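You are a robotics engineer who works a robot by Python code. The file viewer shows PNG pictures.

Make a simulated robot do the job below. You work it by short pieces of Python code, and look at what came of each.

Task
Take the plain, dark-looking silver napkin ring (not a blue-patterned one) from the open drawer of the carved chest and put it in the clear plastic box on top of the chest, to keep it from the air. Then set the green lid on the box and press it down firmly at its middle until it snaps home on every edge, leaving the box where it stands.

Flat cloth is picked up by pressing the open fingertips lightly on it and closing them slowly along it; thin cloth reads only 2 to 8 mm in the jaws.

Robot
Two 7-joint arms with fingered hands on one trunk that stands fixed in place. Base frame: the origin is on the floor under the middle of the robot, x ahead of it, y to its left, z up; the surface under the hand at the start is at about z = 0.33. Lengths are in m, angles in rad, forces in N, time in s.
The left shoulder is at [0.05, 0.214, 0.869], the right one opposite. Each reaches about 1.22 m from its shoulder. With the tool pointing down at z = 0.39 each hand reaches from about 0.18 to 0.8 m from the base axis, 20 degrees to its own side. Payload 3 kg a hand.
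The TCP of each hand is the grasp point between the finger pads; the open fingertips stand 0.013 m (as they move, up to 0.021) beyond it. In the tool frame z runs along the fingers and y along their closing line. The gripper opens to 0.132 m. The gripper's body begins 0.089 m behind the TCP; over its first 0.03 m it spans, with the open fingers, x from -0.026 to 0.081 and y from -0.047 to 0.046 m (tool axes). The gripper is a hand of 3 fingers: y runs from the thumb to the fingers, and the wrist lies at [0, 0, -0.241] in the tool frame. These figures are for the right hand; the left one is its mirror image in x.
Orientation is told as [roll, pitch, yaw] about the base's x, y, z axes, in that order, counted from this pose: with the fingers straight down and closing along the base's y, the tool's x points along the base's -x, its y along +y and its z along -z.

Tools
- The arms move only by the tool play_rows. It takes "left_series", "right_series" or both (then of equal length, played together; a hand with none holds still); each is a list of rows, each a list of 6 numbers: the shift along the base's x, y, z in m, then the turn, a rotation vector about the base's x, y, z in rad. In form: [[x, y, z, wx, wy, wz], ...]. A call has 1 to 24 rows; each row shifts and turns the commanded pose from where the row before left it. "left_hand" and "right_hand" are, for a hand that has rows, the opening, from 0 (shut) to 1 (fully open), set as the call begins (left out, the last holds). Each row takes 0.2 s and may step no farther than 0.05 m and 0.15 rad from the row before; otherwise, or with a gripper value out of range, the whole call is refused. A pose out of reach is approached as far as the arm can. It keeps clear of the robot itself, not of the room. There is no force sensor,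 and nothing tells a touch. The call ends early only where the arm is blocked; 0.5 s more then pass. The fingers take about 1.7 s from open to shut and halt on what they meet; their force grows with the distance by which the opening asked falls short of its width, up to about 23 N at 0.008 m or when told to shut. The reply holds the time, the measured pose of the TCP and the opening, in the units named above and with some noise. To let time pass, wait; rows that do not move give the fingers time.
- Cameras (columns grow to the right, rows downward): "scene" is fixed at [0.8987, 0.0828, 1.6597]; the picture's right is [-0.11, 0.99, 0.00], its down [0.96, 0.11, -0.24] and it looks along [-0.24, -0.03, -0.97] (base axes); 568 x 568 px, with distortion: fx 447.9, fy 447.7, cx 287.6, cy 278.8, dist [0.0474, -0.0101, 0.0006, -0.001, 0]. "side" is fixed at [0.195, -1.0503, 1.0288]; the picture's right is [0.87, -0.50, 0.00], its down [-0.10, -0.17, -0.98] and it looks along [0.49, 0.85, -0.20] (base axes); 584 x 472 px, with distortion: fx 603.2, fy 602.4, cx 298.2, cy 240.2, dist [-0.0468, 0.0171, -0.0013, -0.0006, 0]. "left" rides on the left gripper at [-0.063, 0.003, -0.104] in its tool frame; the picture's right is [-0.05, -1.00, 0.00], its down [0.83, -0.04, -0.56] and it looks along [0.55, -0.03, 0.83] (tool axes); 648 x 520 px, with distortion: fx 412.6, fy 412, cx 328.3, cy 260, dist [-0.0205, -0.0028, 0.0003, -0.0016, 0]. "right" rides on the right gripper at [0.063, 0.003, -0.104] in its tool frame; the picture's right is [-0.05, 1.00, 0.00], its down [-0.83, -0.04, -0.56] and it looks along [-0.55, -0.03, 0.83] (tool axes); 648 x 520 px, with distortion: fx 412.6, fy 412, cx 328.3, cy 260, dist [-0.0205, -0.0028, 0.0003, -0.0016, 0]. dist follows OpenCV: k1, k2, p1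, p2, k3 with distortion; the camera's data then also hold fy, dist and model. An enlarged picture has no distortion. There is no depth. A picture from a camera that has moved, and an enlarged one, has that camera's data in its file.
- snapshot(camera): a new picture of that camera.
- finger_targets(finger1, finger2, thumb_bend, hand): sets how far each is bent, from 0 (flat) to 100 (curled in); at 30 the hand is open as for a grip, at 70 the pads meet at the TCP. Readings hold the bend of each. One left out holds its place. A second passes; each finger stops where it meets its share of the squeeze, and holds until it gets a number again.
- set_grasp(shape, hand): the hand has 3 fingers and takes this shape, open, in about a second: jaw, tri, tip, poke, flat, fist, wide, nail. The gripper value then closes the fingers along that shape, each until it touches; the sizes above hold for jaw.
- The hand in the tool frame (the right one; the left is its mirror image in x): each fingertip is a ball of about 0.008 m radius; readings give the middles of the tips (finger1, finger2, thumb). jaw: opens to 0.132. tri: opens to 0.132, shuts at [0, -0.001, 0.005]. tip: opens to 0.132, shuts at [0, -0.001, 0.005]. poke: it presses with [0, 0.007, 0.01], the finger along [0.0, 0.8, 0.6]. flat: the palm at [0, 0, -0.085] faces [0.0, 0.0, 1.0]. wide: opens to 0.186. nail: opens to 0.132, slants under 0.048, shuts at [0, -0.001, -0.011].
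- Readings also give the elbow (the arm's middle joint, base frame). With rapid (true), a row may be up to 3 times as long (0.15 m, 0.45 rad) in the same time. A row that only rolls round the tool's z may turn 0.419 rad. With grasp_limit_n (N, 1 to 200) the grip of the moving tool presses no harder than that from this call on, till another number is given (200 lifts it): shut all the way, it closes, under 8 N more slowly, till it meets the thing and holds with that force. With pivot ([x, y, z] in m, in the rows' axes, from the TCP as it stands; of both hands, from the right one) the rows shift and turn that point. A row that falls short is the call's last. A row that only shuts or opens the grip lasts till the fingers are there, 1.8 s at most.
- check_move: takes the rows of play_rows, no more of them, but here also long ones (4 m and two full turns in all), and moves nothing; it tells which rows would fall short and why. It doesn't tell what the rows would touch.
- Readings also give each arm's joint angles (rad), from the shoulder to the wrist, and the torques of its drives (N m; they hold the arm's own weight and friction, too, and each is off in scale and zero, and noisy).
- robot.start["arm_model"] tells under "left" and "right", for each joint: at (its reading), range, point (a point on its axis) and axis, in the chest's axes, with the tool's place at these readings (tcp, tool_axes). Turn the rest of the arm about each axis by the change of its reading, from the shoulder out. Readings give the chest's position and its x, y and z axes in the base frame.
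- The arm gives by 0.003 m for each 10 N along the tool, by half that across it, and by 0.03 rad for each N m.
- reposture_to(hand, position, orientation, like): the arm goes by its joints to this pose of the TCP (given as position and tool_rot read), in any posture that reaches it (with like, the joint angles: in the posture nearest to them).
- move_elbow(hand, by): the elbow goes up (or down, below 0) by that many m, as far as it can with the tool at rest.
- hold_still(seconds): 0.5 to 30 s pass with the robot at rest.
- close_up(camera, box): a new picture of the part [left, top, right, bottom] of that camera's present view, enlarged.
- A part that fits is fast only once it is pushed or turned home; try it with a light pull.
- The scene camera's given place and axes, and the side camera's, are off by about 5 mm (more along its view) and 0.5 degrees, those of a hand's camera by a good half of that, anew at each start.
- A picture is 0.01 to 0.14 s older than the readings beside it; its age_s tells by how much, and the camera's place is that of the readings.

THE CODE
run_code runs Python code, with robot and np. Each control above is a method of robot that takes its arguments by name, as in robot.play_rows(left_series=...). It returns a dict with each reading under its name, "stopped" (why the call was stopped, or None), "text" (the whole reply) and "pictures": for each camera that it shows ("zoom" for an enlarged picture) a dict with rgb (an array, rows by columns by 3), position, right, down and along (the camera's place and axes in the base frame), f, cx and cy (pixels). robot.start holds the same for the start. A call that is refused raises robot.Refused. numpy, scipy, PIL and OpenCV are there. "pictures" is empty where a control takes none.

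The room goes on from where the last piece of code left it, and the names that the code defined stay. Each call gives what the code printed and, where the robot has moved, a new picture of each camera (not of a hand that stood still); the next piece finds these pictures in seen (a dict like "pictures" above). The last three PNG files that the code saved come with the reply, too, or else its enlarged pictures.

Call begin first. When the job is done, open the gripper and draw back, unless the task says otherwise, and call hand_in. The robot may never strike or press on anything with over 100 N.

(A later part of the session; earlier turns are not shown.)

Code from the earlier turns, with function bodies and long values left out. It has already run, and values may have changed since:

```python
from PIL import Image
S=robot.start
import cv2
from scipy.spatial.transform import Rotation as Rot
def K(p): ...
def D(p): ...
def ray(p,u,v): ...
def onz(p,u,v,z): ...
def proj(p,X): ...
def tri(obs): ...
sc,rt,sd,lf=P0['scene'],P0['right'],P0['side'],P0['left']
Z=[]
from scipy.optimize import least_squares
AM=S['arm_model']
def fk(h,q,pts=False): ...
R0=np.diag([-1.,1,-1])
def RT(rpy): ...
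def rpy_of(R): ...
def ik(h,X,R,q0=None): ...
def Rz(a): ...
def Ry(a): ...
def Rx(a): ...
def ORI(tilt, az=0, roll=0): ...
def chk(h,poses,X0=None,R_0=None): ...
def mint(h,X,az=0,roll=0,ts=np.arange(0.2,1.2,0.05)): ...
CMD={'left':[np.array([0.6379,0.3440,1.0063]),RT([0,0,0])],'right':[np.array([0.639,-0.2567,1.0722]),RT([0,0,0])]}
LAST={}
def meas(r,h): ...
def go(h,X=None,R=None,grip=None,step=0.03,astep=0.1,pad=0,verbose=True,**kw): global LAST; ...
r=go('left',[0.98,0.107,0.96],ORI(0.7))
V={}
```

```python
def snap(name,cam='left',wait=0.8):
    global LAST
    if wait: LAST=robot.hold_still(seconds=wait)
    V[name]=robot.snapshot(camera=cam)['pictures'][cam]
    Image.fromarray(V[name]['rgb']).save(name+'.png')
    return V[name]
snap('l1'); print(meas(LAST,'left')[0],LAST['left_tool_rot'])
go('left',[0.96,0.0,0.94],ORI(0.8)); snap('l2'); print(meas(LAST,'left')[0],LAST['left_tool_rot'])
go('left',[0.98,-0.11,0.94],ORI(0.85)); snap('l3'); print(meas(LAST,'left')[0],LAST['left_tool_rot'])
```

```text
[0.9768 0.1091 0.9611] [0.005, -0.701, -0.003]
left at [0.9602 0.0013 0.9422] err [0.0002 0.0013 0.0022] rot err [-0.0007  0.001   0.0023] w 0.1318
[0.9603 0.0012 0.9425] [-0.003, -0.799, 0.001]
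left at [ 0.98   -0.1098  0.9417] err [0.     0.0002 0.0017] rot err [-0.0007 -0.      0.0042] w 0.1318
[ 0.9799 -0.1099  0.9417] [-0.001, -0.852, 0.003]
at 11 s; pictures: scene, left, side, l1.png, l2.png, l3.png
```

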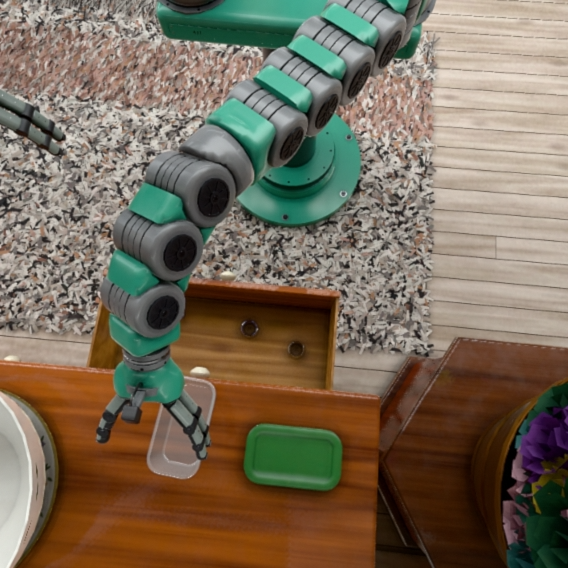

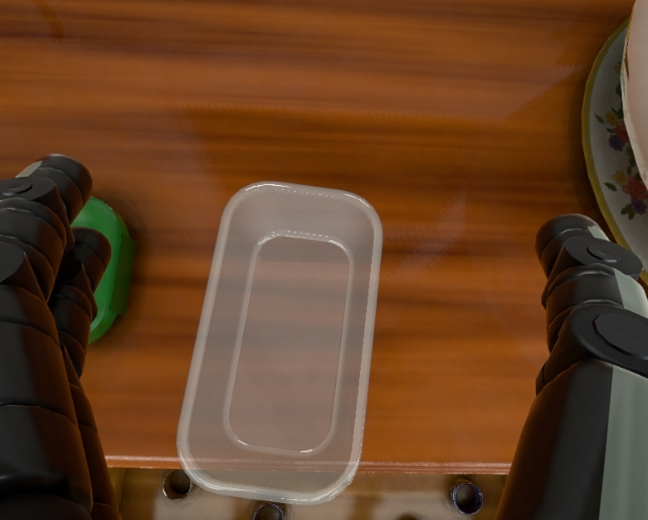

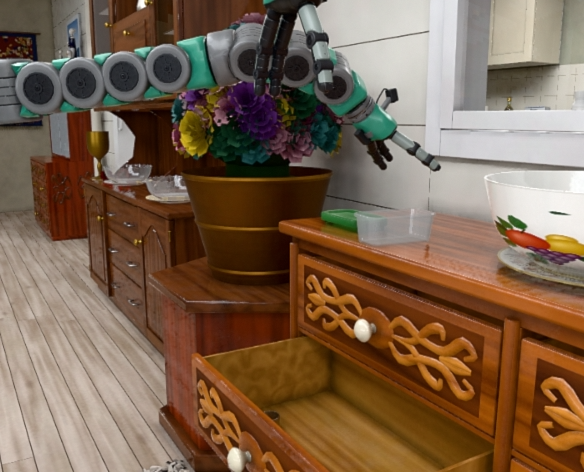

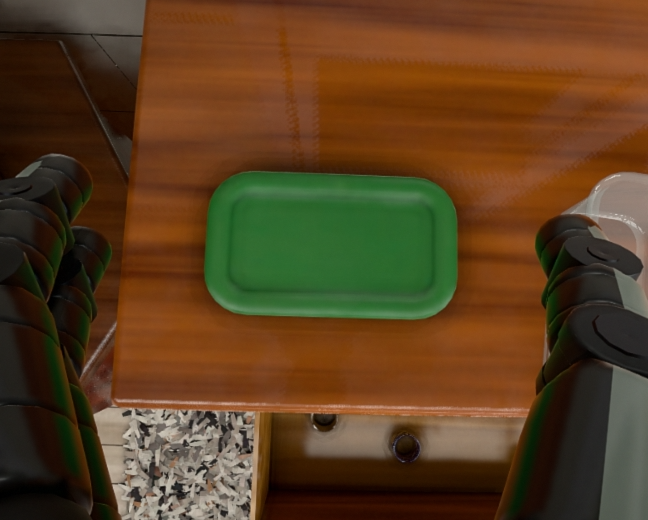

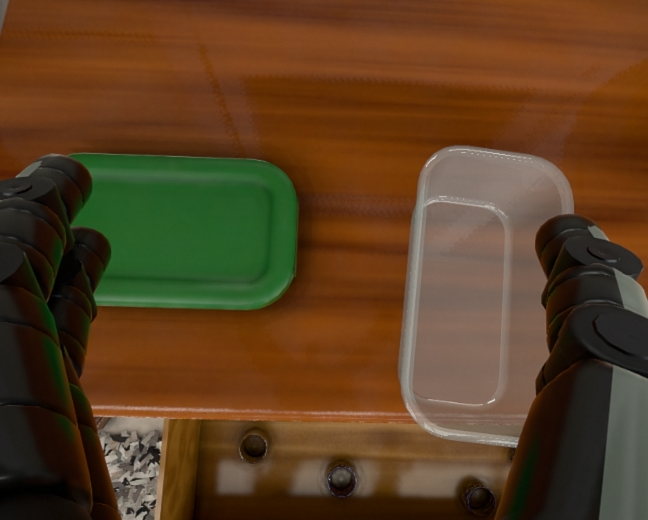

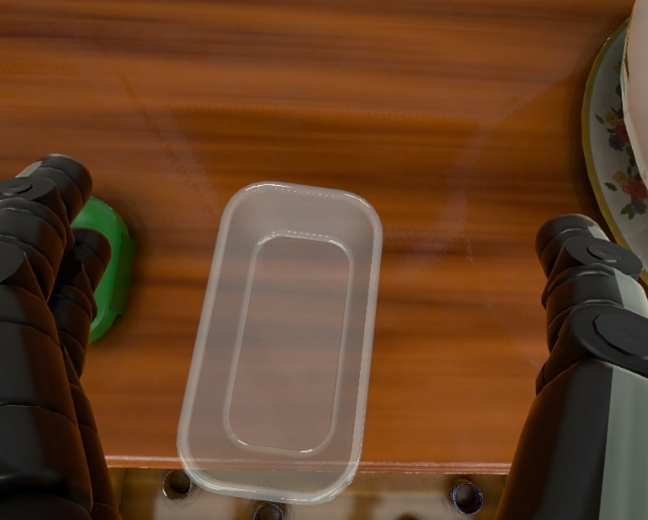

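```python
def rr_sdf(P,cx,cy,yaw,L,W,r):
    d=P[:,:2]-[cx,cy]; c,s=np.cos(yaw),np.sin(yaw)
    a=np.abs(d[:,0]*c+d[:,1]*s)-(L/2-r); b=np.abs(-d[:,0]*s+d[:,1]*c)-(W/2-r)
    return np.hypot(np.maximum(a,0),np.maximum(b,0))+np.minimum(np.maximum(a,b),0)-r
def rr_pts(cx,cy,z,yaw,L,W,r,n=8):
    P=[]
    for k,(sx,sy) in enumerate([(1,1),(-1,1),(-1,-1),(1,-1)]):
        for t in np.linspace(0,np.pi/2,n)+k*np.pi/2:
            P.append([sx*(L/2-r)+r*np.cos(t),sy*(W/2-r)+r*np.sin(t),0])
    return np.array(P)@Rz(yaw).T+[cx,cy,z]
def rays(p,uv):
    n=cv2.undistortPoints(np.array(uv,float).reshape(-1,1,2),K(p),D(p))[:,0]
    return np.array(p['position']),n[:,:1]*p['right']+n[:,1:]*p['down']+p['along']
def onzs(p,uv,z):
    o,d=rays(p,uv); return o+d*((z-o[2])/d[:,2:])
def contour(mask,seed):
    mask=cv2.morphologyEx(mask.astype(np.uint8),cv2.MORPH_OPEN,np.ones((3,3),np.uint8))
    cs,_=cv2.findContours(mask,cv2.RETR_EXTERNAL,cv2.CHAIN_APPROX_NONE)
    for c in cs:
        if cv2.pointPolygonTest(c,(float(seed[0]),float(seed[1])),False)>=0: return c[:,0].astype(float)
def gmask(p):
    a=p['rgb'].astype(int); return (a[...,1]>a[...,0]+8)&(a[...,1]>a[...,2]+8)&(a[...,1]>40)
def bmask(p):
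    a=p['rgb'].astype(float); return (a[...,2]>0.52*a[...,0])&(a[...,0]>80)
cb3=contour(bmask(V['l3']),(280,340)); cb2=contour(bmask(V['l2']),(450,340)); cbs=contour(bmask(Z[2]),(280,300))
cb3=cb3[cb3[:,1]<470]; cb2=cb2[((cb2[:,0]<500)&(cb2[:,1]<415))|(cb2[:,1]<200)]; cbs=cbs[cbs[:,1]>90]
near3=np.array([(205,489),(240,497),(280,503),(310,504),(335,497),(350,482),(186,473)])
near2=np.array([(430,432),(460,440),(500,445)])
obsB=[(V['l3'],np.vstack([cb3[::4],np.repeat(near3,4,0)])),(V['l2'],np.vstack([cb2[::4],np.repeat(near2,4,0)]))]
def fitrr(obs,x0,fix={}):
    x0=np.array(x0,float); free=[i for i in range(7) if i not in fix]
    def full(x):
        y=x0.copy(); y[free]=x
        for k,v in fix.items(): y[k]=v
        return y
    def f(x):
        y=full(x); return np.concatenate([rr_sdf(onzs(p,uv,y[2]),y[0],y[1],y[3],*y[4:]) for p,uv in obs])
    s=least_squares(f,x0[free],loss='soft_l1',f_scale=0.0007); return full(s.x),np.median(np.abs(s.fun))
B,e=fitrr(obsB,[0.99,-0.1,0.84,-0.1,0.17,0.095,0.02]); print('box',B,e)
print('box scene',fitrr([(Z[2],cbs[::4])],B,{2:B[2]}))
cl1=contour(gmask(V['l1']),(330,240)); cl2=contour(gmask(V['l2']),(200,230)); cl2=cl2[cl2[:,0]>120]
cls=contour(gmask(Z[1]),(280,280))
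Ld,e=fitrr([(V['l1'],cl1[::3]),(V['l2'],cl2[::3])],[1.0,0.1,0.8,1.57,0.18,0.1,0.02]); print('lid',Ld,e)
print('lid scene',fitrr([(Z[1],cls[::4])],Ld,{2:Ld[2]}))
def draw(p,polys,scale=1,col=(255,255,0)):
    im=cv2.resize(p['rgb'],None,fx=scale,fy=scale,interpolation=cv2.INTER_CUBIC).copy()
    for P in polys:
        uv=(proj(p,P)+0.5)*scale-0.5
        cv2.polylines(im,[np.round(uv*16).astype(np.int32)],True,col,1,cv2.LINE_AA,4)
    return im
Image.fromarray(np.hstack([draw(V[k],[rr_pts(*B),rr_pts(*Ld)]) for k in ['l1','l2','l3']])).save('a.png')
Image.fromarray(draw(Z[0],[rr_pts(*B),rr_pts(*Ld)])).save('b.png')
# floor corners of the box
print(tri([(V['l3'],272,235),(V['l2'],437,197)]),tri([(V['l3'],305,451),(V['l2'],483,404)]))
print('ring',tri([(V['l3'],177,483),(V['l2'],254,445),(V['l1'],322,415)]))
```

```text
box [ 0.9655 -0.0927  0.8356 -0.0938  0.1662  0.0924  0.0269] 0.0004176310523857571
box scene (array([ 0.9754, -0.0936,  0.8356, -0.0873,  0.165 ,  0.092 ,  0.0269]), np.float64(9.312884669390731e-05))
lid [0.9986 0.1023 0.8056 1.5802 0.1685 0.0973 0.0299] 0.00023798845590634887
lid scene (array([1.0083, 0.1051, 0.8056, 1.5855, 0.1715, 0.0994, 0.031 ]), np.float64(0.00011608189762500609))
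(array([ 1.0316, -0.0764,  0.7937]), [0.0013, 0.0013]) (array([ 0.8969, -0.1054,  0.7889]), [0.0004, 0.0004])
ring (array([0.7686, 0.0919, 0.3446]), [0.0022, 0.0014, 0.001])
at 11 s; pictures: a.png, b.png
```

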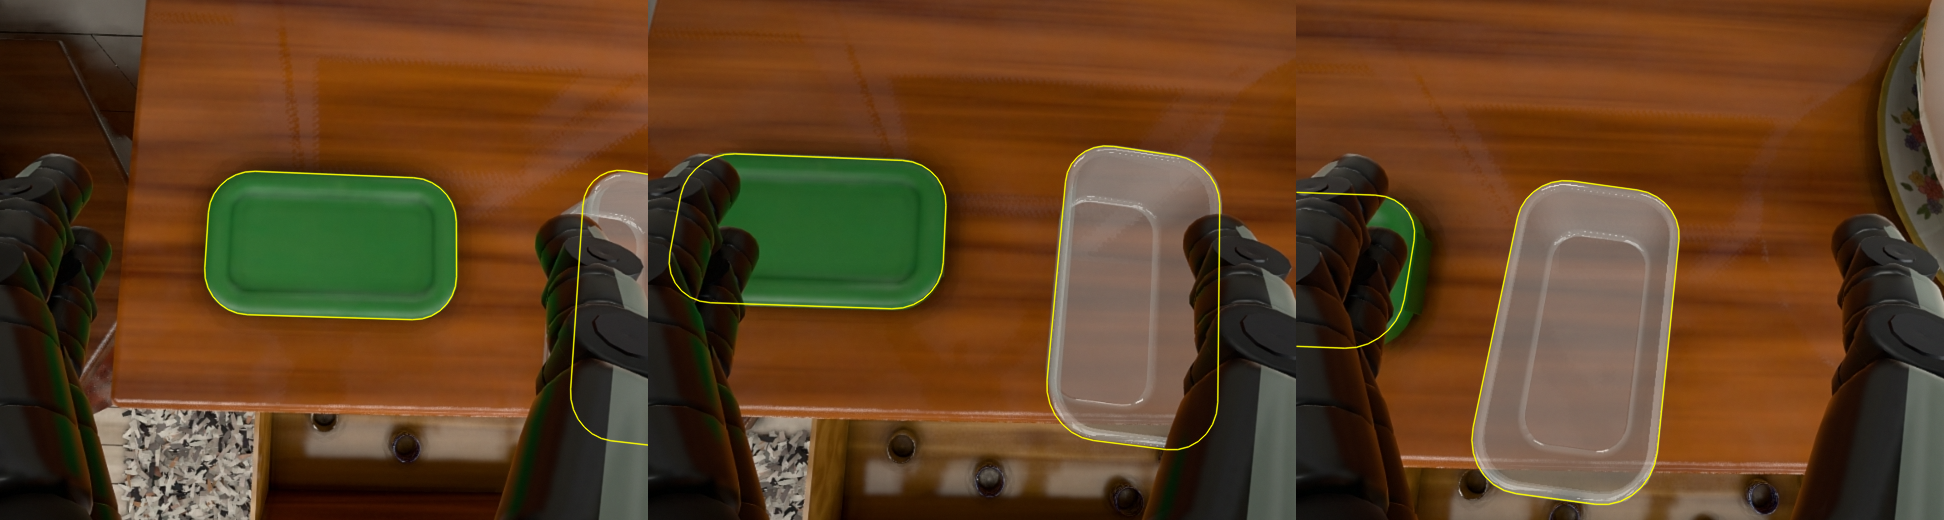

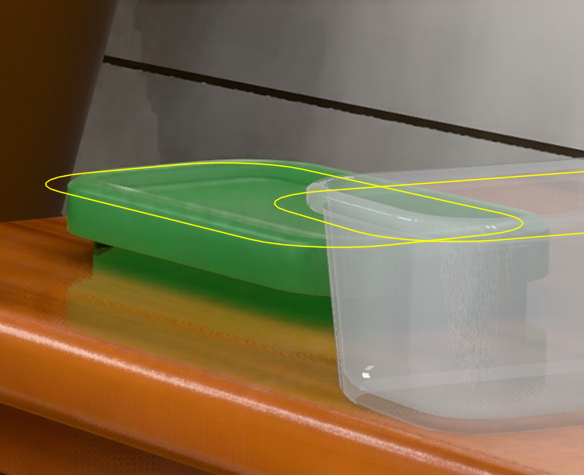

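```python
go('left',[0.90,0.05,0.98],ORI(1.2))
def handview(name):
    X,R=meas(LAST,'left')
    c=proj(sc,X-0.05*R[:,2])[0]
    p=robot.close_up(camera='scene',box=[int(c[0]-75),int(c[1]-75),int(c[0]+75),int(c[1]+75)])['pictures']['zoom']
    V[name]=p
    polys=[]
    for z in np.arange(-0.1,0.021,0.02): polys.append([X+R@[0,-0.08,z],X+R@[0,0.08,z]])
    for y in np.arange(-0.08,0.081,0.02): polys.append([X+R@[0,y,-0.1],X+R@[0,y,0.02]])
    return draw(p,polys,1)
ims=[]
go('left',grip=0.34); LAST=robot.hold_still(seconds=1); print(LAST['left_fingertips'],LAST['left_bend'],LAST['left_width']); ims.append(handview('h1'))
go('left',grip=0.04); LAST=robot.hold_still(seconds=1); print(LAST['left_fingertips'],LAST['left_bend'],LAST['left_width']); ims.append(handview('h2'))
go('left',grip=0.74); LAST=robot.hold_still(seconds=1); print(LAST['left_fingertips'],LAST['left_bend'],LAST['left_width']); ims.append(handview('h3'))
Image.fromarray(np.hstack(ims)).save('a.png')
```

```text
left at [0.9155 0.0235 0.9758] err [ 0.0155 -0.0265 -0.0042] rot err [ 0.003   0.066  -0.0016] w 0.1318
left at [0.9131 0.0254 0.9753] err [ 0.0131 -0.0246 -0.0047] rot err [ 0.003   0.066  -0.0016] w 0.0448
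[[-0.0117, 0.0302, 0.0057], [0.0117, 0.0296, 0.0064], [0.0002, -0.0316, 0.0033]] [56.0, 56.0, 56.0] 0.0448
left at [0.9131 0.0252 0.9753] err [ 0.0131 -0.0248 -0.0047] rot err [ 0.003   0.066  -0.0016] w 0.0049
[[-0.0131, 0.0101, 0.0048], [0.0124, 0.0111, 0.0057], [-0.0005, -0.0105, 0.0045]] [69.0, 69.0, 68.0] 0.0058
left at [0.9131 0.0253 0.9753] err [ 0.0131 -0.0247 -0.0047] rot err [ 0.003   0.066  -0.0016] w 0.0969
[[-0.0112, 0.0574, 0.0053], [0.0121, 0.0568, 0.0048], [-0.0001, -0.058, 0.0048]] [40.0, 40.0, 41.0] 0.0969
at 22 s; pictures: scene, left, side, a.png
```

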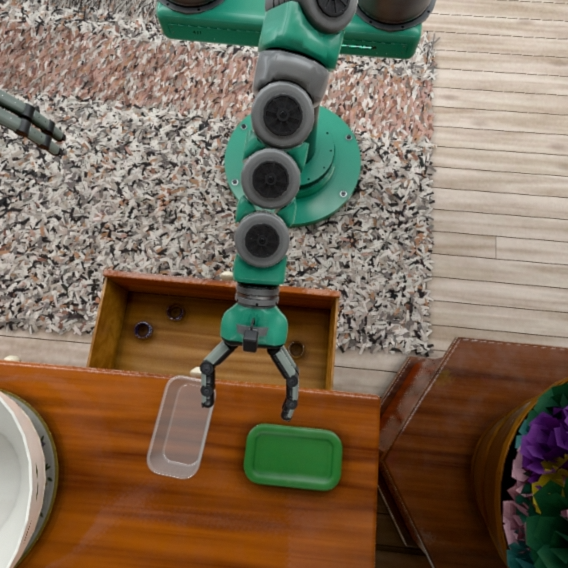

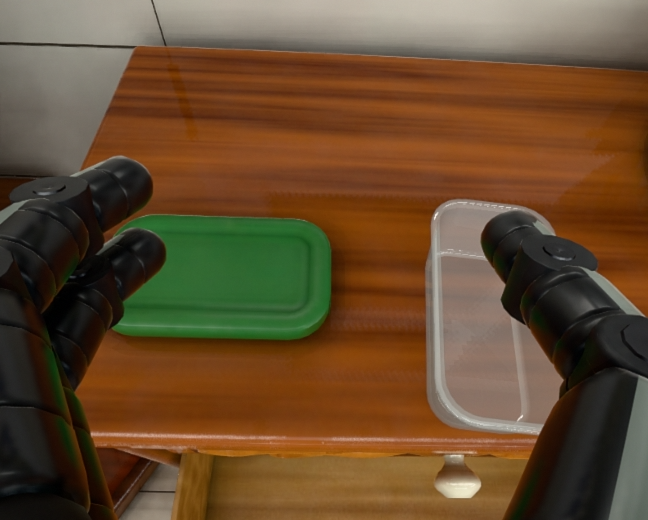

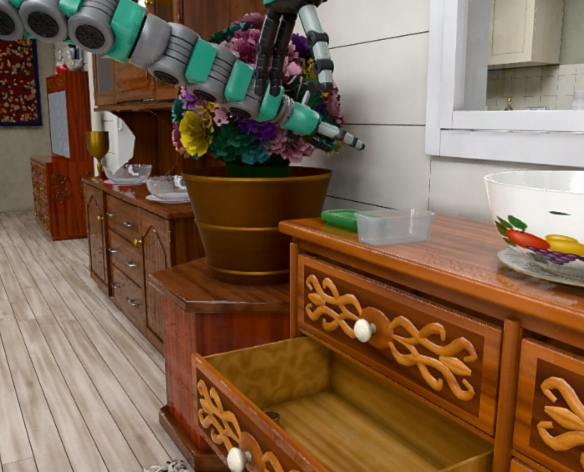

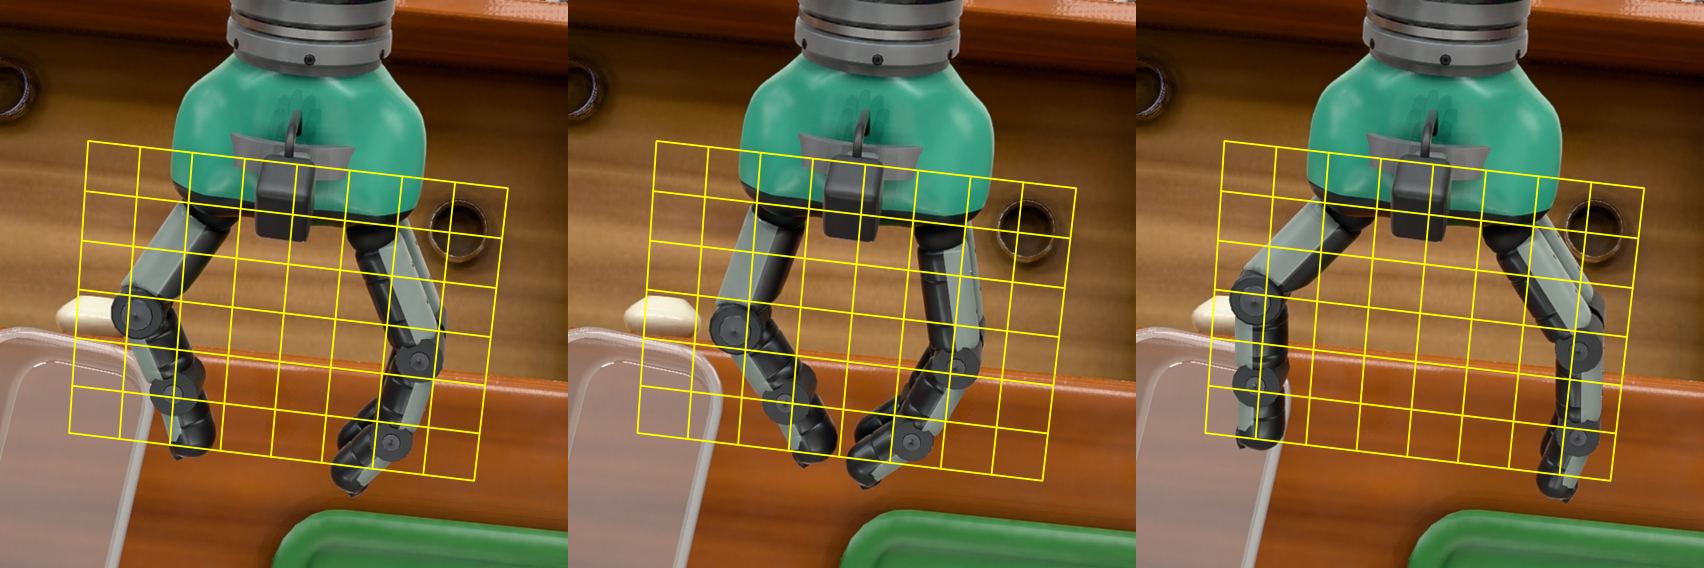

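```python
def go(h,X=None,R=None,grip=None,step=0.03,astep=0.1,pad=0,verbose=True,**kw):
    global LAST
    X0,Ra=CMD[h]
    X=X0.copy() if X is None else np.array(X,float); R=Ra if R is None else R
    dv=X-X0; w=Rot.from_matrix(R@Ra.T).as_rotvec()
    n=max(1,int(np.ceil(max(np.linalg.norm(dv)/step,np.linalg.norm(w)/astep)-1e-9)))
    rows=[list(np.r_[dv/n,w/n])]*n+[[0]*6]*pad
    first=True; bad=False
    while rows:
        a={h+'_series':rows[:24]}; rows=rows[24:]
        if grip is not None and first: a[h+'_hand']=grip
        first=False
        r=robot.play_rows(**a,**kw)
        ex=[l for l in r['text'].split('\n') if not l.startswith(('time','left_','right_','chest','left joints','right joints'))]
        if ex: print('MSG',ex)
        if r['stopped'] or any('short' in l for l in ex): bad=True; break
    LAST=r
    xm,Rm=meas(r,h)
    if verbose or bad: print(h,'at',xm,'err',xm-X,'rot err',Rot.from_matrix(Rm@R.T).as_rotvec(),'w',r[h+'_width'])
    if bad or np.linalg.norm(xm-X)>0.02:
        CMD[h]=[xm,Rm]; raise RuntimeError('fell short: '+str(r['stopped']))
    CMD[h]=[X,R]
    return r
print(LAST['text'])
CMD['left']=list(meas(LAST,'left'))
print(chk('left',[([0.85,0.06,0.98],ORI(0.8)),([0.75,0.09,0.92],ORI(0.35,0,-np.pi/2)),([0.75,0.09,0.55],ORI(0.35,0,-np.pi/2)),([0.79,0.09,0.34],ORI(0.35,0,-np.pi/2))]))
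go('left',[0.85,0.06,0.98],ORI(0.8),step=0.02,astep=0.05)
go('left',[0.75,0.09,0.92],ORI(0.35,0,-np.pi/2))
print(LAST['left_joint angles'],LAST['left_elbow'])
```

```text
time: 22.0
left_position: [0.9131, 0.0253, 0.9754]
left_tool_rot: [0.007, -1.134, -0.008]
left_width: 0.0969
left_shape: jaw
left_bend: [40.0, 40.0, 41.0]
left_fingertips: [[-0.0112, 0.0574, 0.0053], [0.0121, 0.0568, 0.0048], [-0.0001, -0.058, 0.0048]]
left_joint angles: [0.447, 0.236, -0.623, 0.244, -0.482, 0.052, 3.026]
left_joint torques: [-0.2, -14.05, 9.34, -2.63, -0.38, -0.12, 0.02]
left_elbow: [0.4319, 0.0601, 1.1981]
right_position: [0.5802, -0.3599, 1.0699]
right_tool_rot: [0.0, 0.0, 0.001]
right_width: 0.132
right_shape: jaw
right_bend: [30.0, 30.0, 30.0]
right_fingertips: [[0.0124, 0.0742, 0.0052], [-0.0128, 0.0736, 0.005], [-0.0001, -0.0742, 0.0043]]
right_joint angles: [0.152, 0.134, 0.086, 0.304, -0.157, 0.508, -1.782]
right_joint torques: [0.51, -14.03, -0.37, -6.32, 0.06, 0.14, -0.27]
right_elbow: [0.344, -0.3059, 1.4252]
chest position: [0.0006, 0.0011, 0.9535]
chest axes: [[1.0, 0.0, 0.0], [0.0, 1.0, 0.0], [0.0, 0.0, 1.0]]
every row is in reach
left at [0.8485 0.0625 0.9803] err [-0.0015  0.0025  0.0003] rot err [ 0.0007 -0.001  -0.0053] w 0.097
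left at [0.7456 0.0943 0.9209] err [-0.0044  0.0043  0.0009] rot err [-0.005   0.004  -0.0002] w 0.097
[-0.588, 0.202, 0.34, 0.316, -0.745, 0.297, 0.466] [0.4416, 0.1713, 1.3029]
at 28 s; pictures: scene, left, side
```

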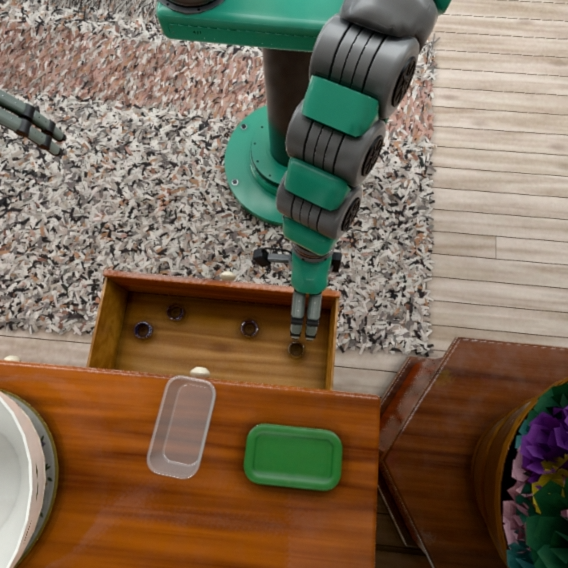

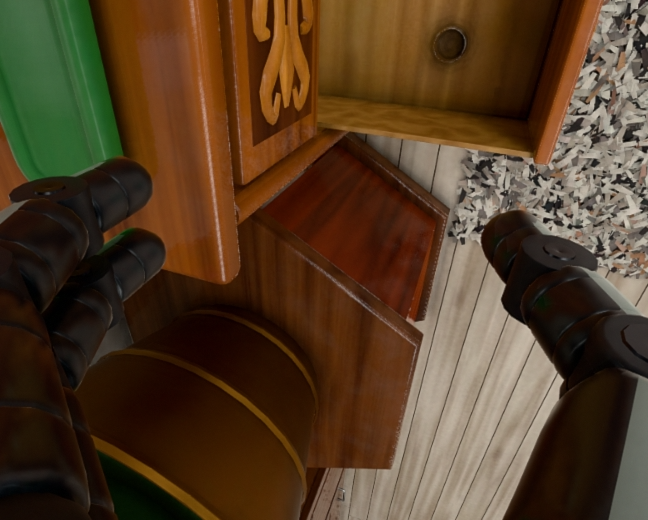

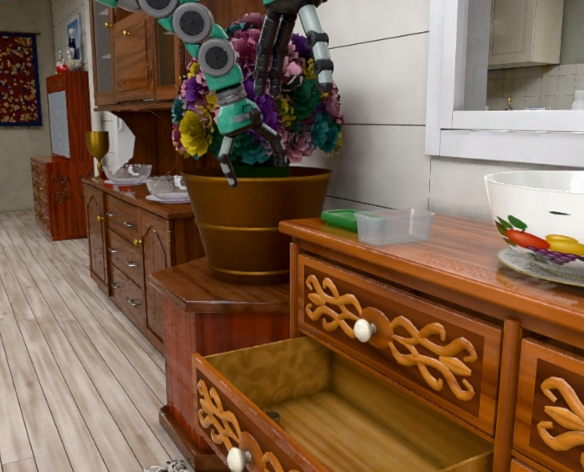

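```python
RP=ORI(0.35,0,-np.pi/2)
go('left',[0.745,0.09,0.56],RP,grip=0.5); snap('r1'); print(meas(LAST,'left')[0],LAST['left_joint angles'],LAST['left_elbow'])
go('left',[0.77,0.04,0.45],RP); snap('r2'); print(meas(LAST,'left')[0],LAST['left_joint angles'])
go('left',[0.78,0.092,0.43],RP); snap('r3'); print(meas(LAST,'left')[0],LAST['left_joint angles'])
```

```text
left at [0.7417 0.0936 0.5602] err [-0.0033  0.0036  0.0002] rot err [-0.001   0.001   0.0018] w 0.0657
[0.7422 0.0935 0.5604] [-0.475, 0.421, 0.255, 0.346, -0.906, 0.058, 0.834] [0.5318, 0.12, 1.0533]
left at [0.7685 0.0442 0.4511] err [-0.0015  0.0042  0.0011] rot err [-0.      0.001   0.0018] w 0.0657
[0.7687 0.0441 0.4512] [-0.314, 0.532, 0.031, 0.253, -0.424, 0.07, 0.656]
left at [0.7784 0.096  0.4281] err [-0.0016  0.004  -0.0019] rot err [ 0.001  -0.001   0.0018] w 0.0657
[0.7783 0.0961 0.4279] [-0.171, 0.552, -0.014, 0.243, -0.379, 0.063, 0.559]
at 36 s; pictures: scene, left, side, r1.png, r2.png, r3.png
```

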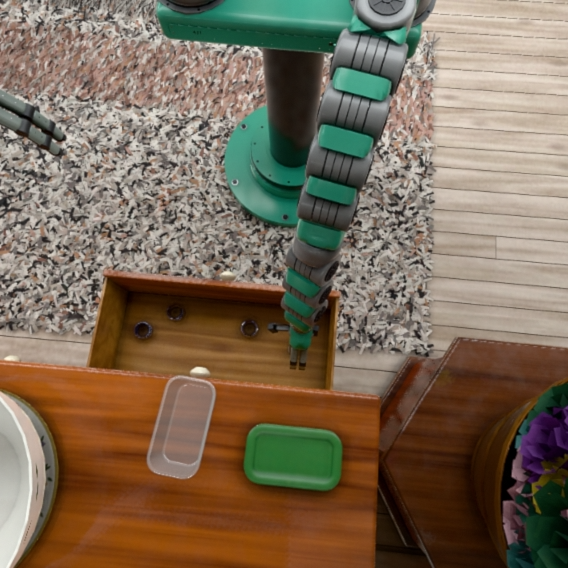

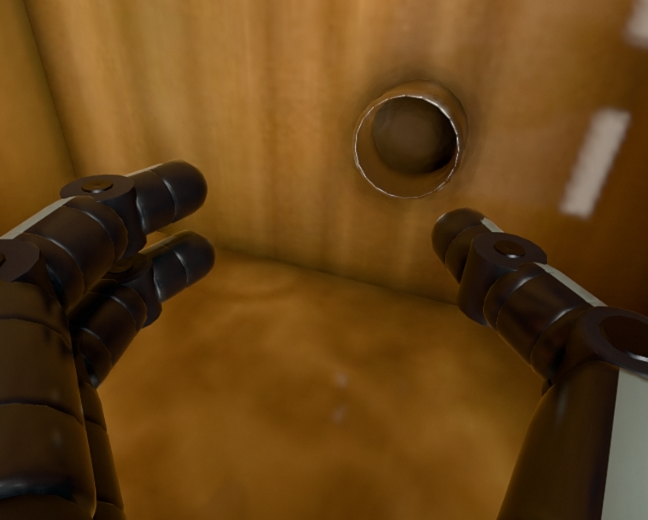

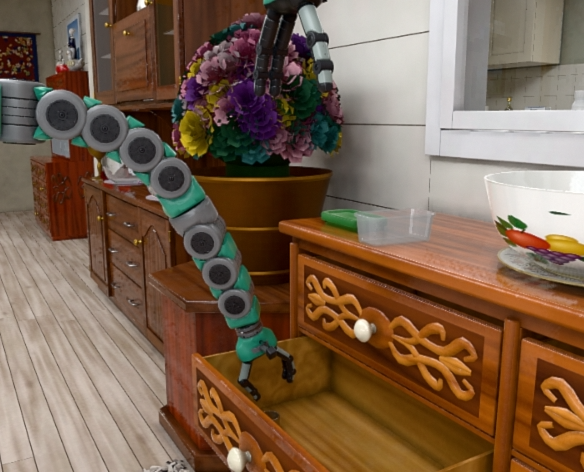

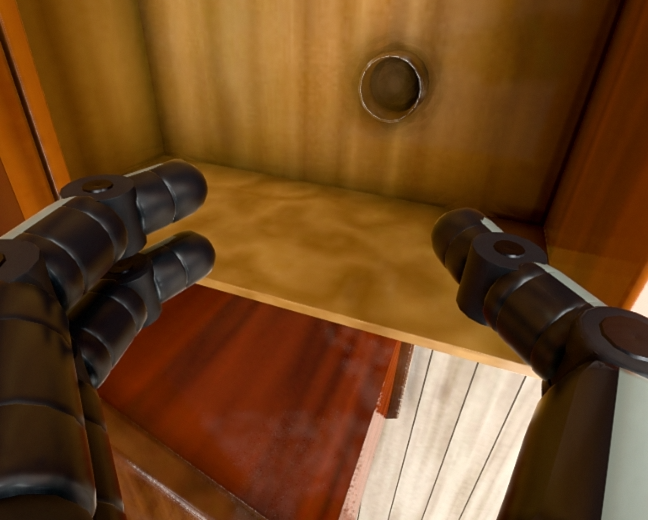

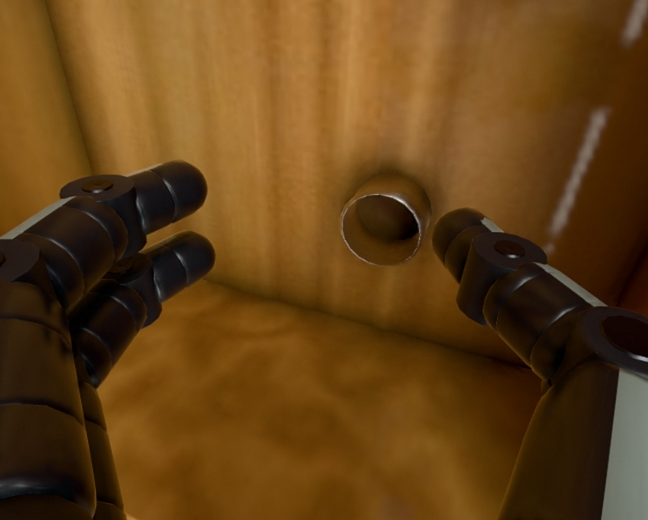

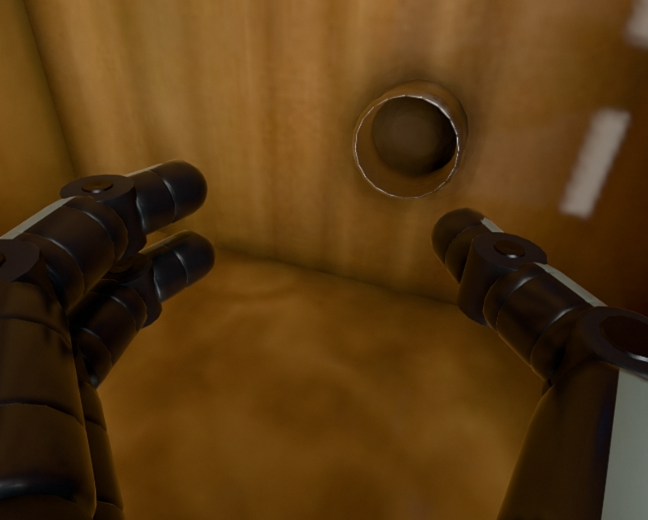

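```python
CMD['left'][0]=CMD['left'][0]+[-0.0018,0.004,0]
obs=[(V['r1'],[(360,89),(391,54),(421,88),(390,122),(369,65),(412,112)]),(V['r2'],[(341,228),(381,194),(422,229),(381,265),(352,253),(410,203)]),(V['r3'],[(354,146),(407,96),(460,146),(406,197),(370,183),(444,110)])]
def f(x): return np.concatenate([np.linalg.norm(onzs(p,uv,x[2])[:,:2]-x[:2],axis=1)-x[3] for p,uv in obs])
s=least_squares(f,[0.77,0.09,0.35,0.022]); RG=s.x; print(RG,np.abs(s.fun).max())
def circ(x,y,z,r): t=np.linspace(0,2*np.pi,40); return np.c_[x+r*np.cos(t),y+r*np.sin(t),z+0*t]
ims=[]
for k,c in [('r2',(385,220)),('r3',(410,140))]:
    im=draw(V[k],[circ(*RG),circ(RG[0],RG[1],RG[2]-0.03,RG[3])],4)
    ims.append(im[(c[1]-75)*4:(c[1]+75)*4,(c[0]-75)*4:(c[0]+75)*4])
Image.fromarray(np.hstack(ims)).save('a.png')
print('floor/wall edge',tri([(V['r1'],165,156),(V['r3'],88,217)]))
r=robot.set_grasp(shape='tip',hand='left'); print(r['left_fingertips'],r['left_bend'])
r=go('left',grip=0.0); print(r['left_fingertips'],r['left_bend'],r['left_width'])
```

```text
[0.7685 0.0866 0.3631 0.0214] 0.0012006189298859708
floor/wall edge (array([0.9925, 0.182 , 0.3358]), [0.0009, 0.0009])
[[-0.0123, 0.0726, 0.0058], [0.0125, 0.0728, 0.0059], [0.0003, -0.0731, 0.0043]] [31.0, 31.0, 31.0]
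left at [0.7782 0.0962 0.4279] err [ 0.      0.0002 -0.0021] rot err [ 0.     -0.001   0.0028] w 0.0
[[-0.0121, 0.0041, 0.0049], [0.012, 0.0036, 0.0052], [-0.0007, -0.0071, 0.0035]] [71.0, 71.0, 70.0] 0.0
at 42 s; pictures: scene, left, side, a.png
```

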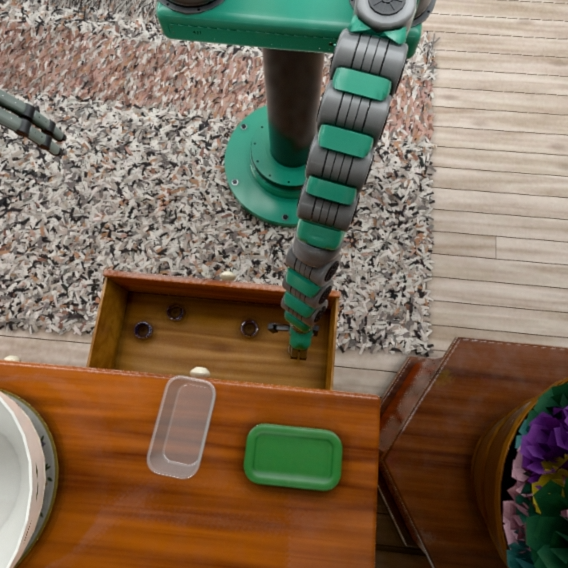

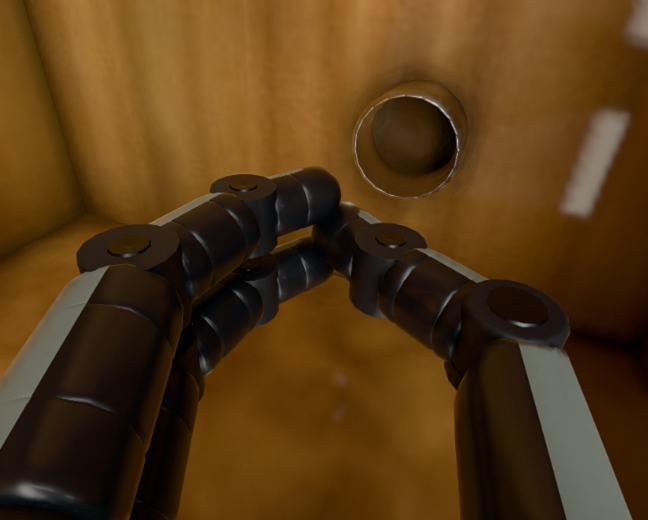

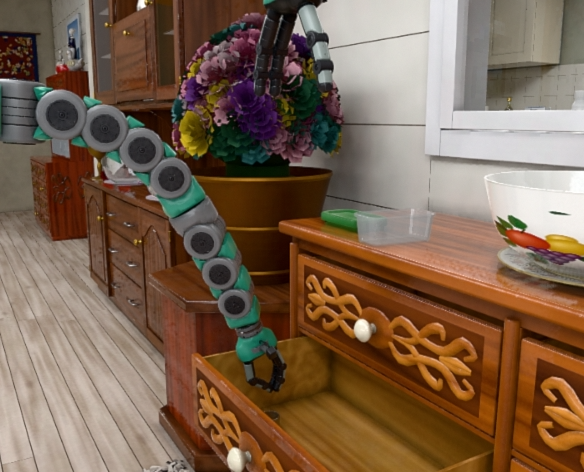

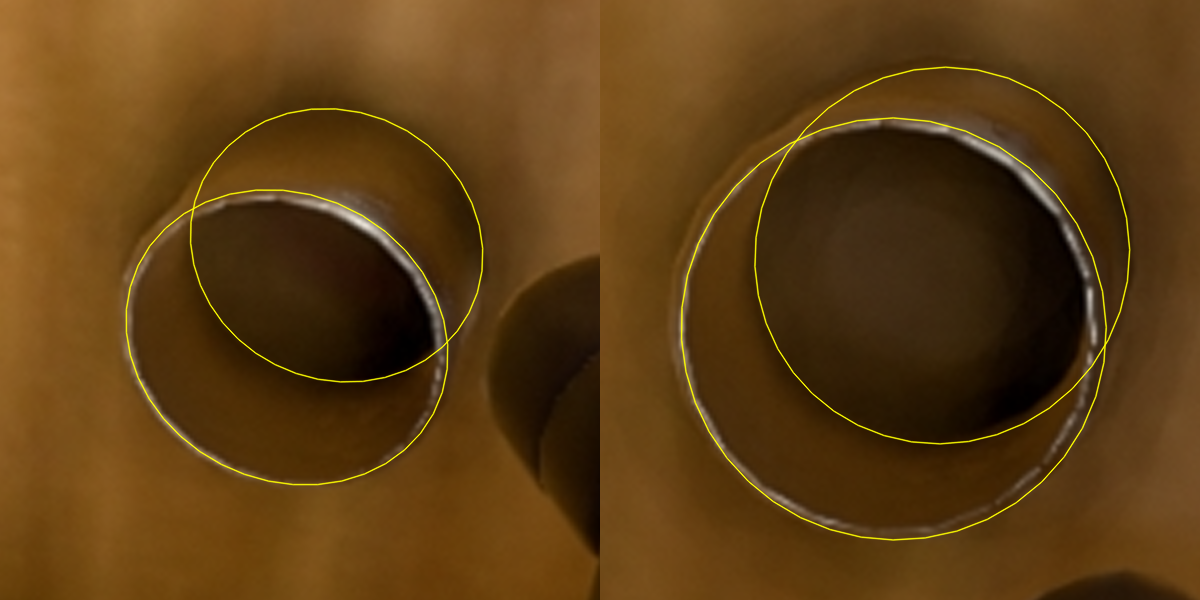

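```python
RP=ORI(0.3,0,-np.pi/2)
tipmid=np.array([RG[0]+0.0215,RG[1],RG[2]-0.009])
G=tipmid-0.0045*RP[:,2]+0.001*RP[:,1]
print(G,chk('left',[(G+[0,0,0.03],RP),(G,RP)]))
go('left',G+[0,0,0.035],RP,grip=0.1,step=0.015)
p=snap('r4')
def tips(r,h):
    X,R=meas(r,h); return X+np.array(r[h+'_fingertips'])@R.T
def balls(p,T,r=0.008):
    out=[]
    for t in T:
        d=t-p['position']; d/=np.linalg.norm(d); a=np.cross(d,p['down']); a/=np.linalg.norm(a); b=np.cross(d,a)
        th=np.linspace(0,2*np.pi,30)[:,None]; out.append(t+r*(np.cos(th)*a+np.sin(th)*b))
    return out
print(tips(LAST,'left'),LAST['left_fingertips'])
im=draw(p,balls(p,tips(LAST,'left'))+[circ(*RG)],3)
Image.fromarray(im[150:1000,600:1600]).save('a.png')
```

```text
[0.7896 0.0866 0.3587] every row is in reach
left at [0.7887 0.0846 0.3934] err [-0.0009 -0.002  -0.0003] rot err [ 0.     -0.001   0.0038] w 0.0143
[[0.8053 0.0726 0.3926]
 [0.8045 0.0966 0.3928]
 [0.7759 0.0844 0.3852]] [[-0.0119, 0.0153, 0.0058], [0.0121, 0.0147, 0.0054], [0.0001, -0.0149, 0.0042]]
at 44 s; pictures: scene, left, side, r4.png, a.png
```

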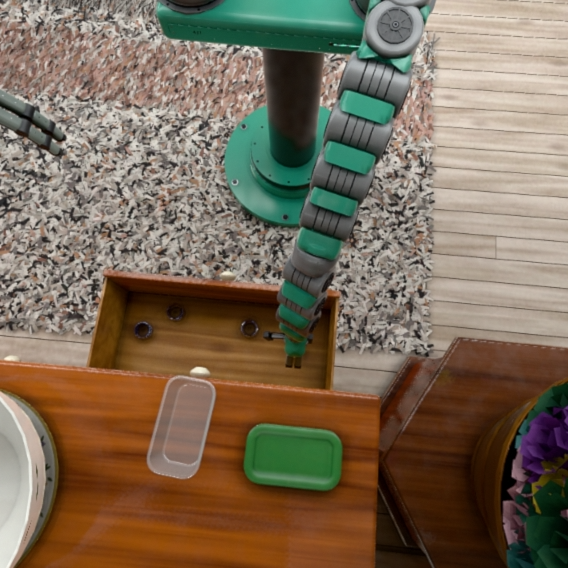

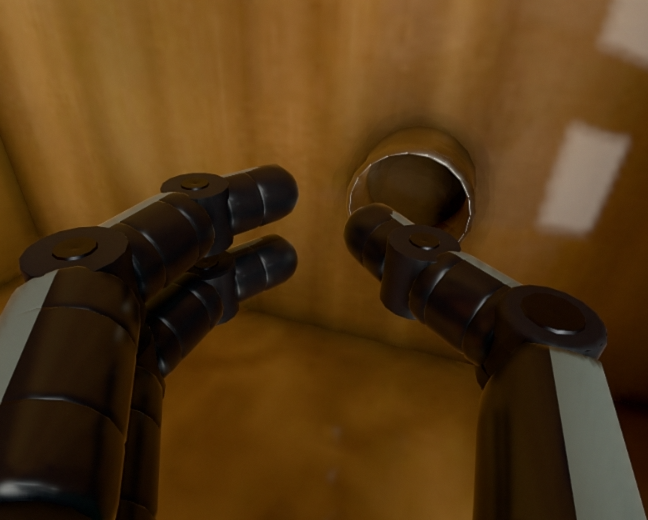

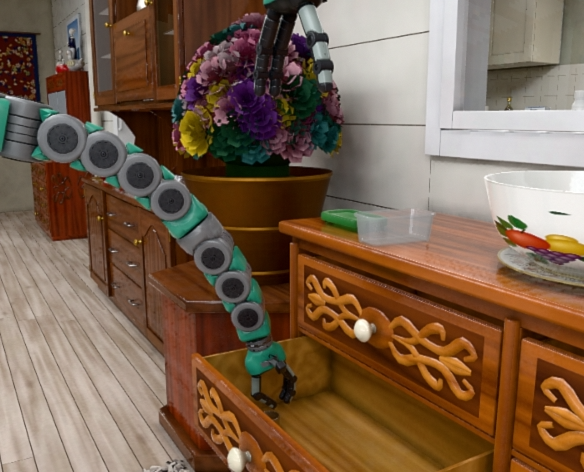

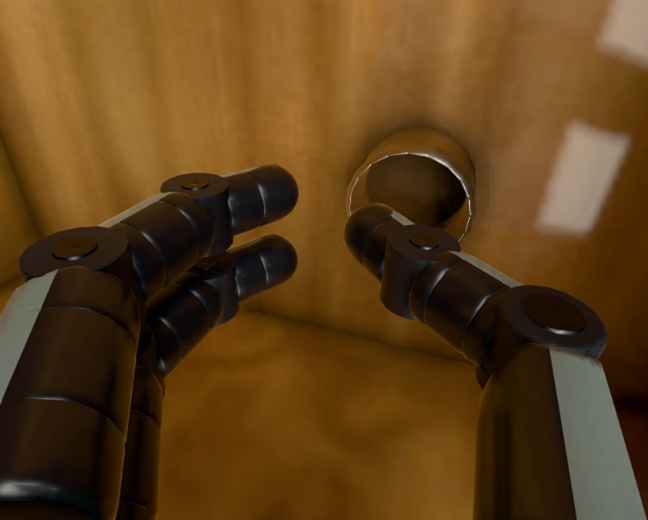

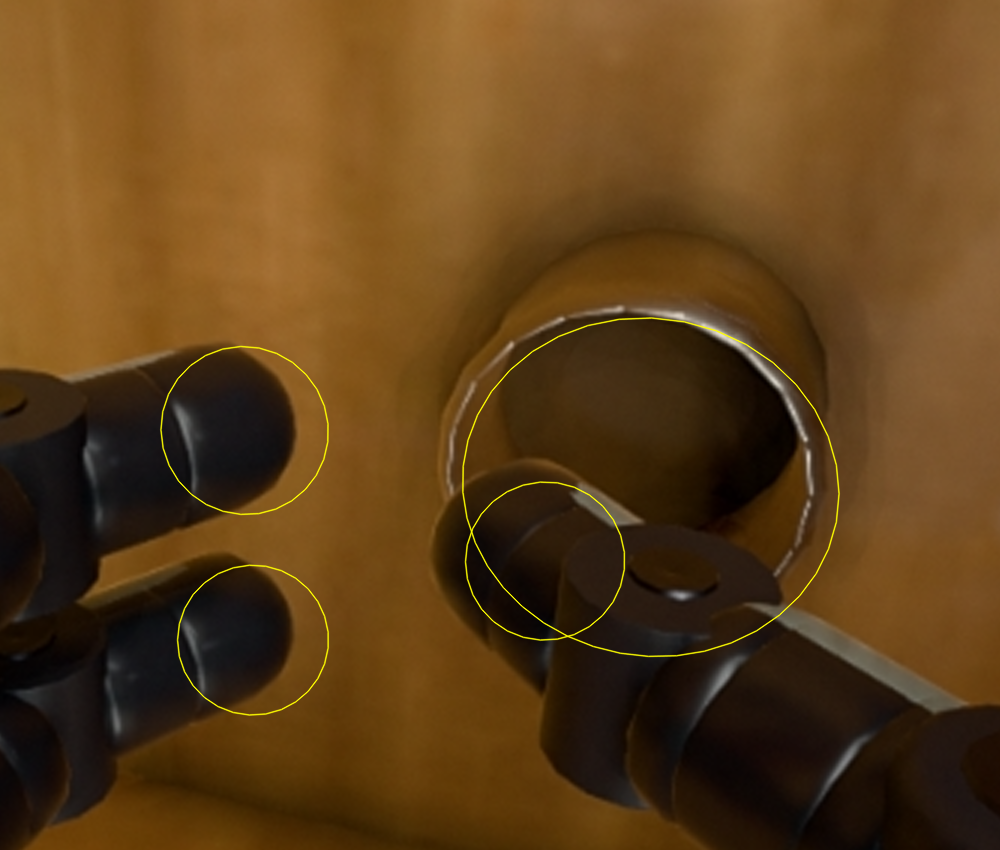

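```python
G2=G+[0,0.0025,0]
go('left',G2+[0,0,0.015],step=0.01)
go('left',G2,step=0.005)
p=snap('r5',wait=0.5); print(tips(LAST,'left'))
```

```text
left at [0.7876 0.0887 0.3733] err [-0.002  -0.0004 -0.0004] rot err [0.001  0.     0.0048] w 0.0144
left at [0.7902 0.0894 0.3587] err [0.0006 0.0003 0.    ] rot err [0.001  0.     0.0048] w 0.0144
[[0.8063 0.0775 0.3576]
 [0.8055 0.1015 0.3578]
 [0.7769 0.0893 0.3502]]
at 47 s; pictures: scene, left, side, r5.png
```

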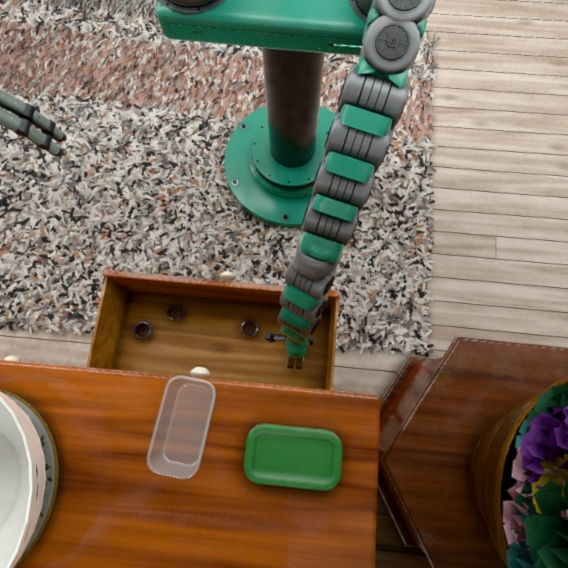

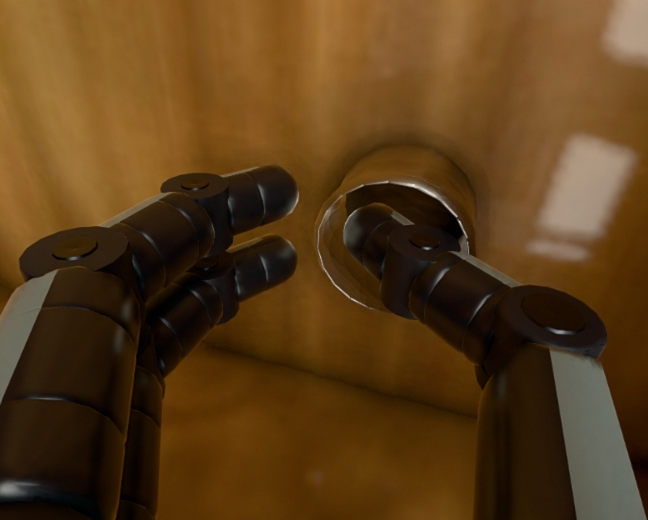

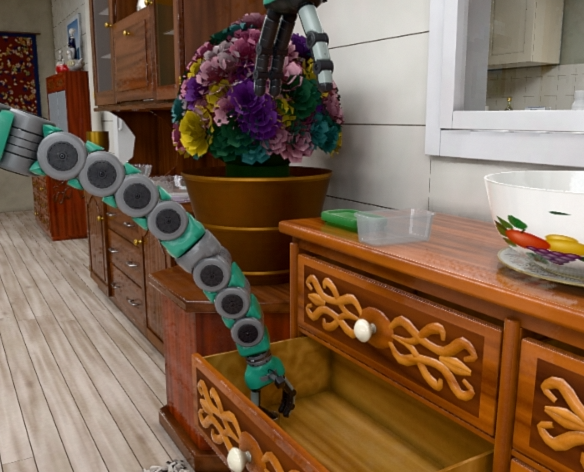

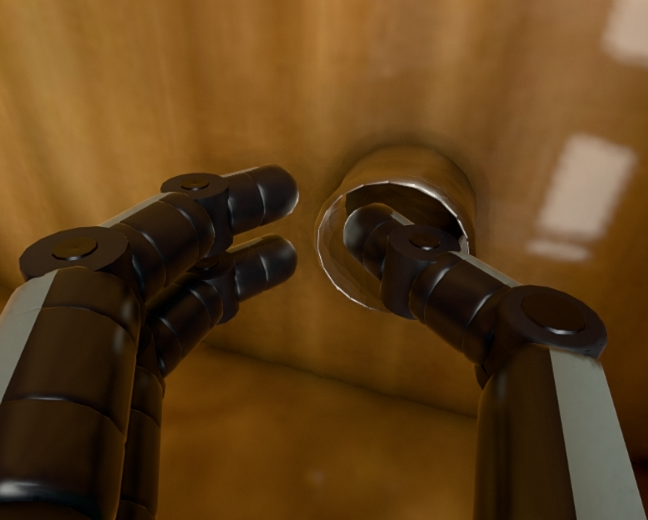

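```python
go('left',G2+[0,-0.001,-0.001],step=0.005)
r=go('left',grip=0.0,grasp_limit_n=12,pad=3); print(r['left_fingertips'],r['left_bend'])
snap('r6',wait=0.5)
r=go('left',G2+[0,0,0.03],step=0.006); print(r['left_fingertips'],r['left_bend'])
snap('r7',wait=0.5)
robot.close_up(camera='side',box=[230,360,330,440])['pictures']['zoom']
```

```text
left at [0.7886 0.0874 0.3571] err [-0.001  -0.0007 -0.0006] rot err [0.001  0.     0.0048] w 0.0144
left at [0.7886 0.0875 0.3572] err [-0.001  -0.0006 -0.0005] rot err [0.001  0.     0.0048] w 0.0
[[-0.0123, 0.0071, 0.0051], [0.0118, 0.0071, 0.0043], [0.0003, -0.0055, 0.0032]] [71.0, 71.0, 71.0]
left at [0.7885 0.0897 0.3889] err [-0.0011  0.0006  0.0002] rot err [ 0.001  -0.002   0.0048] w 0.0
[[-0.0123, 0.0052, 0.005], [0.0116, 0.0058, 0.0044], [0.0003, -0.0055, 0.0032]] [71.0, 71.0, 71.0]
at 51 s; pictures: scene, left, side, r6.png, r7.png
```

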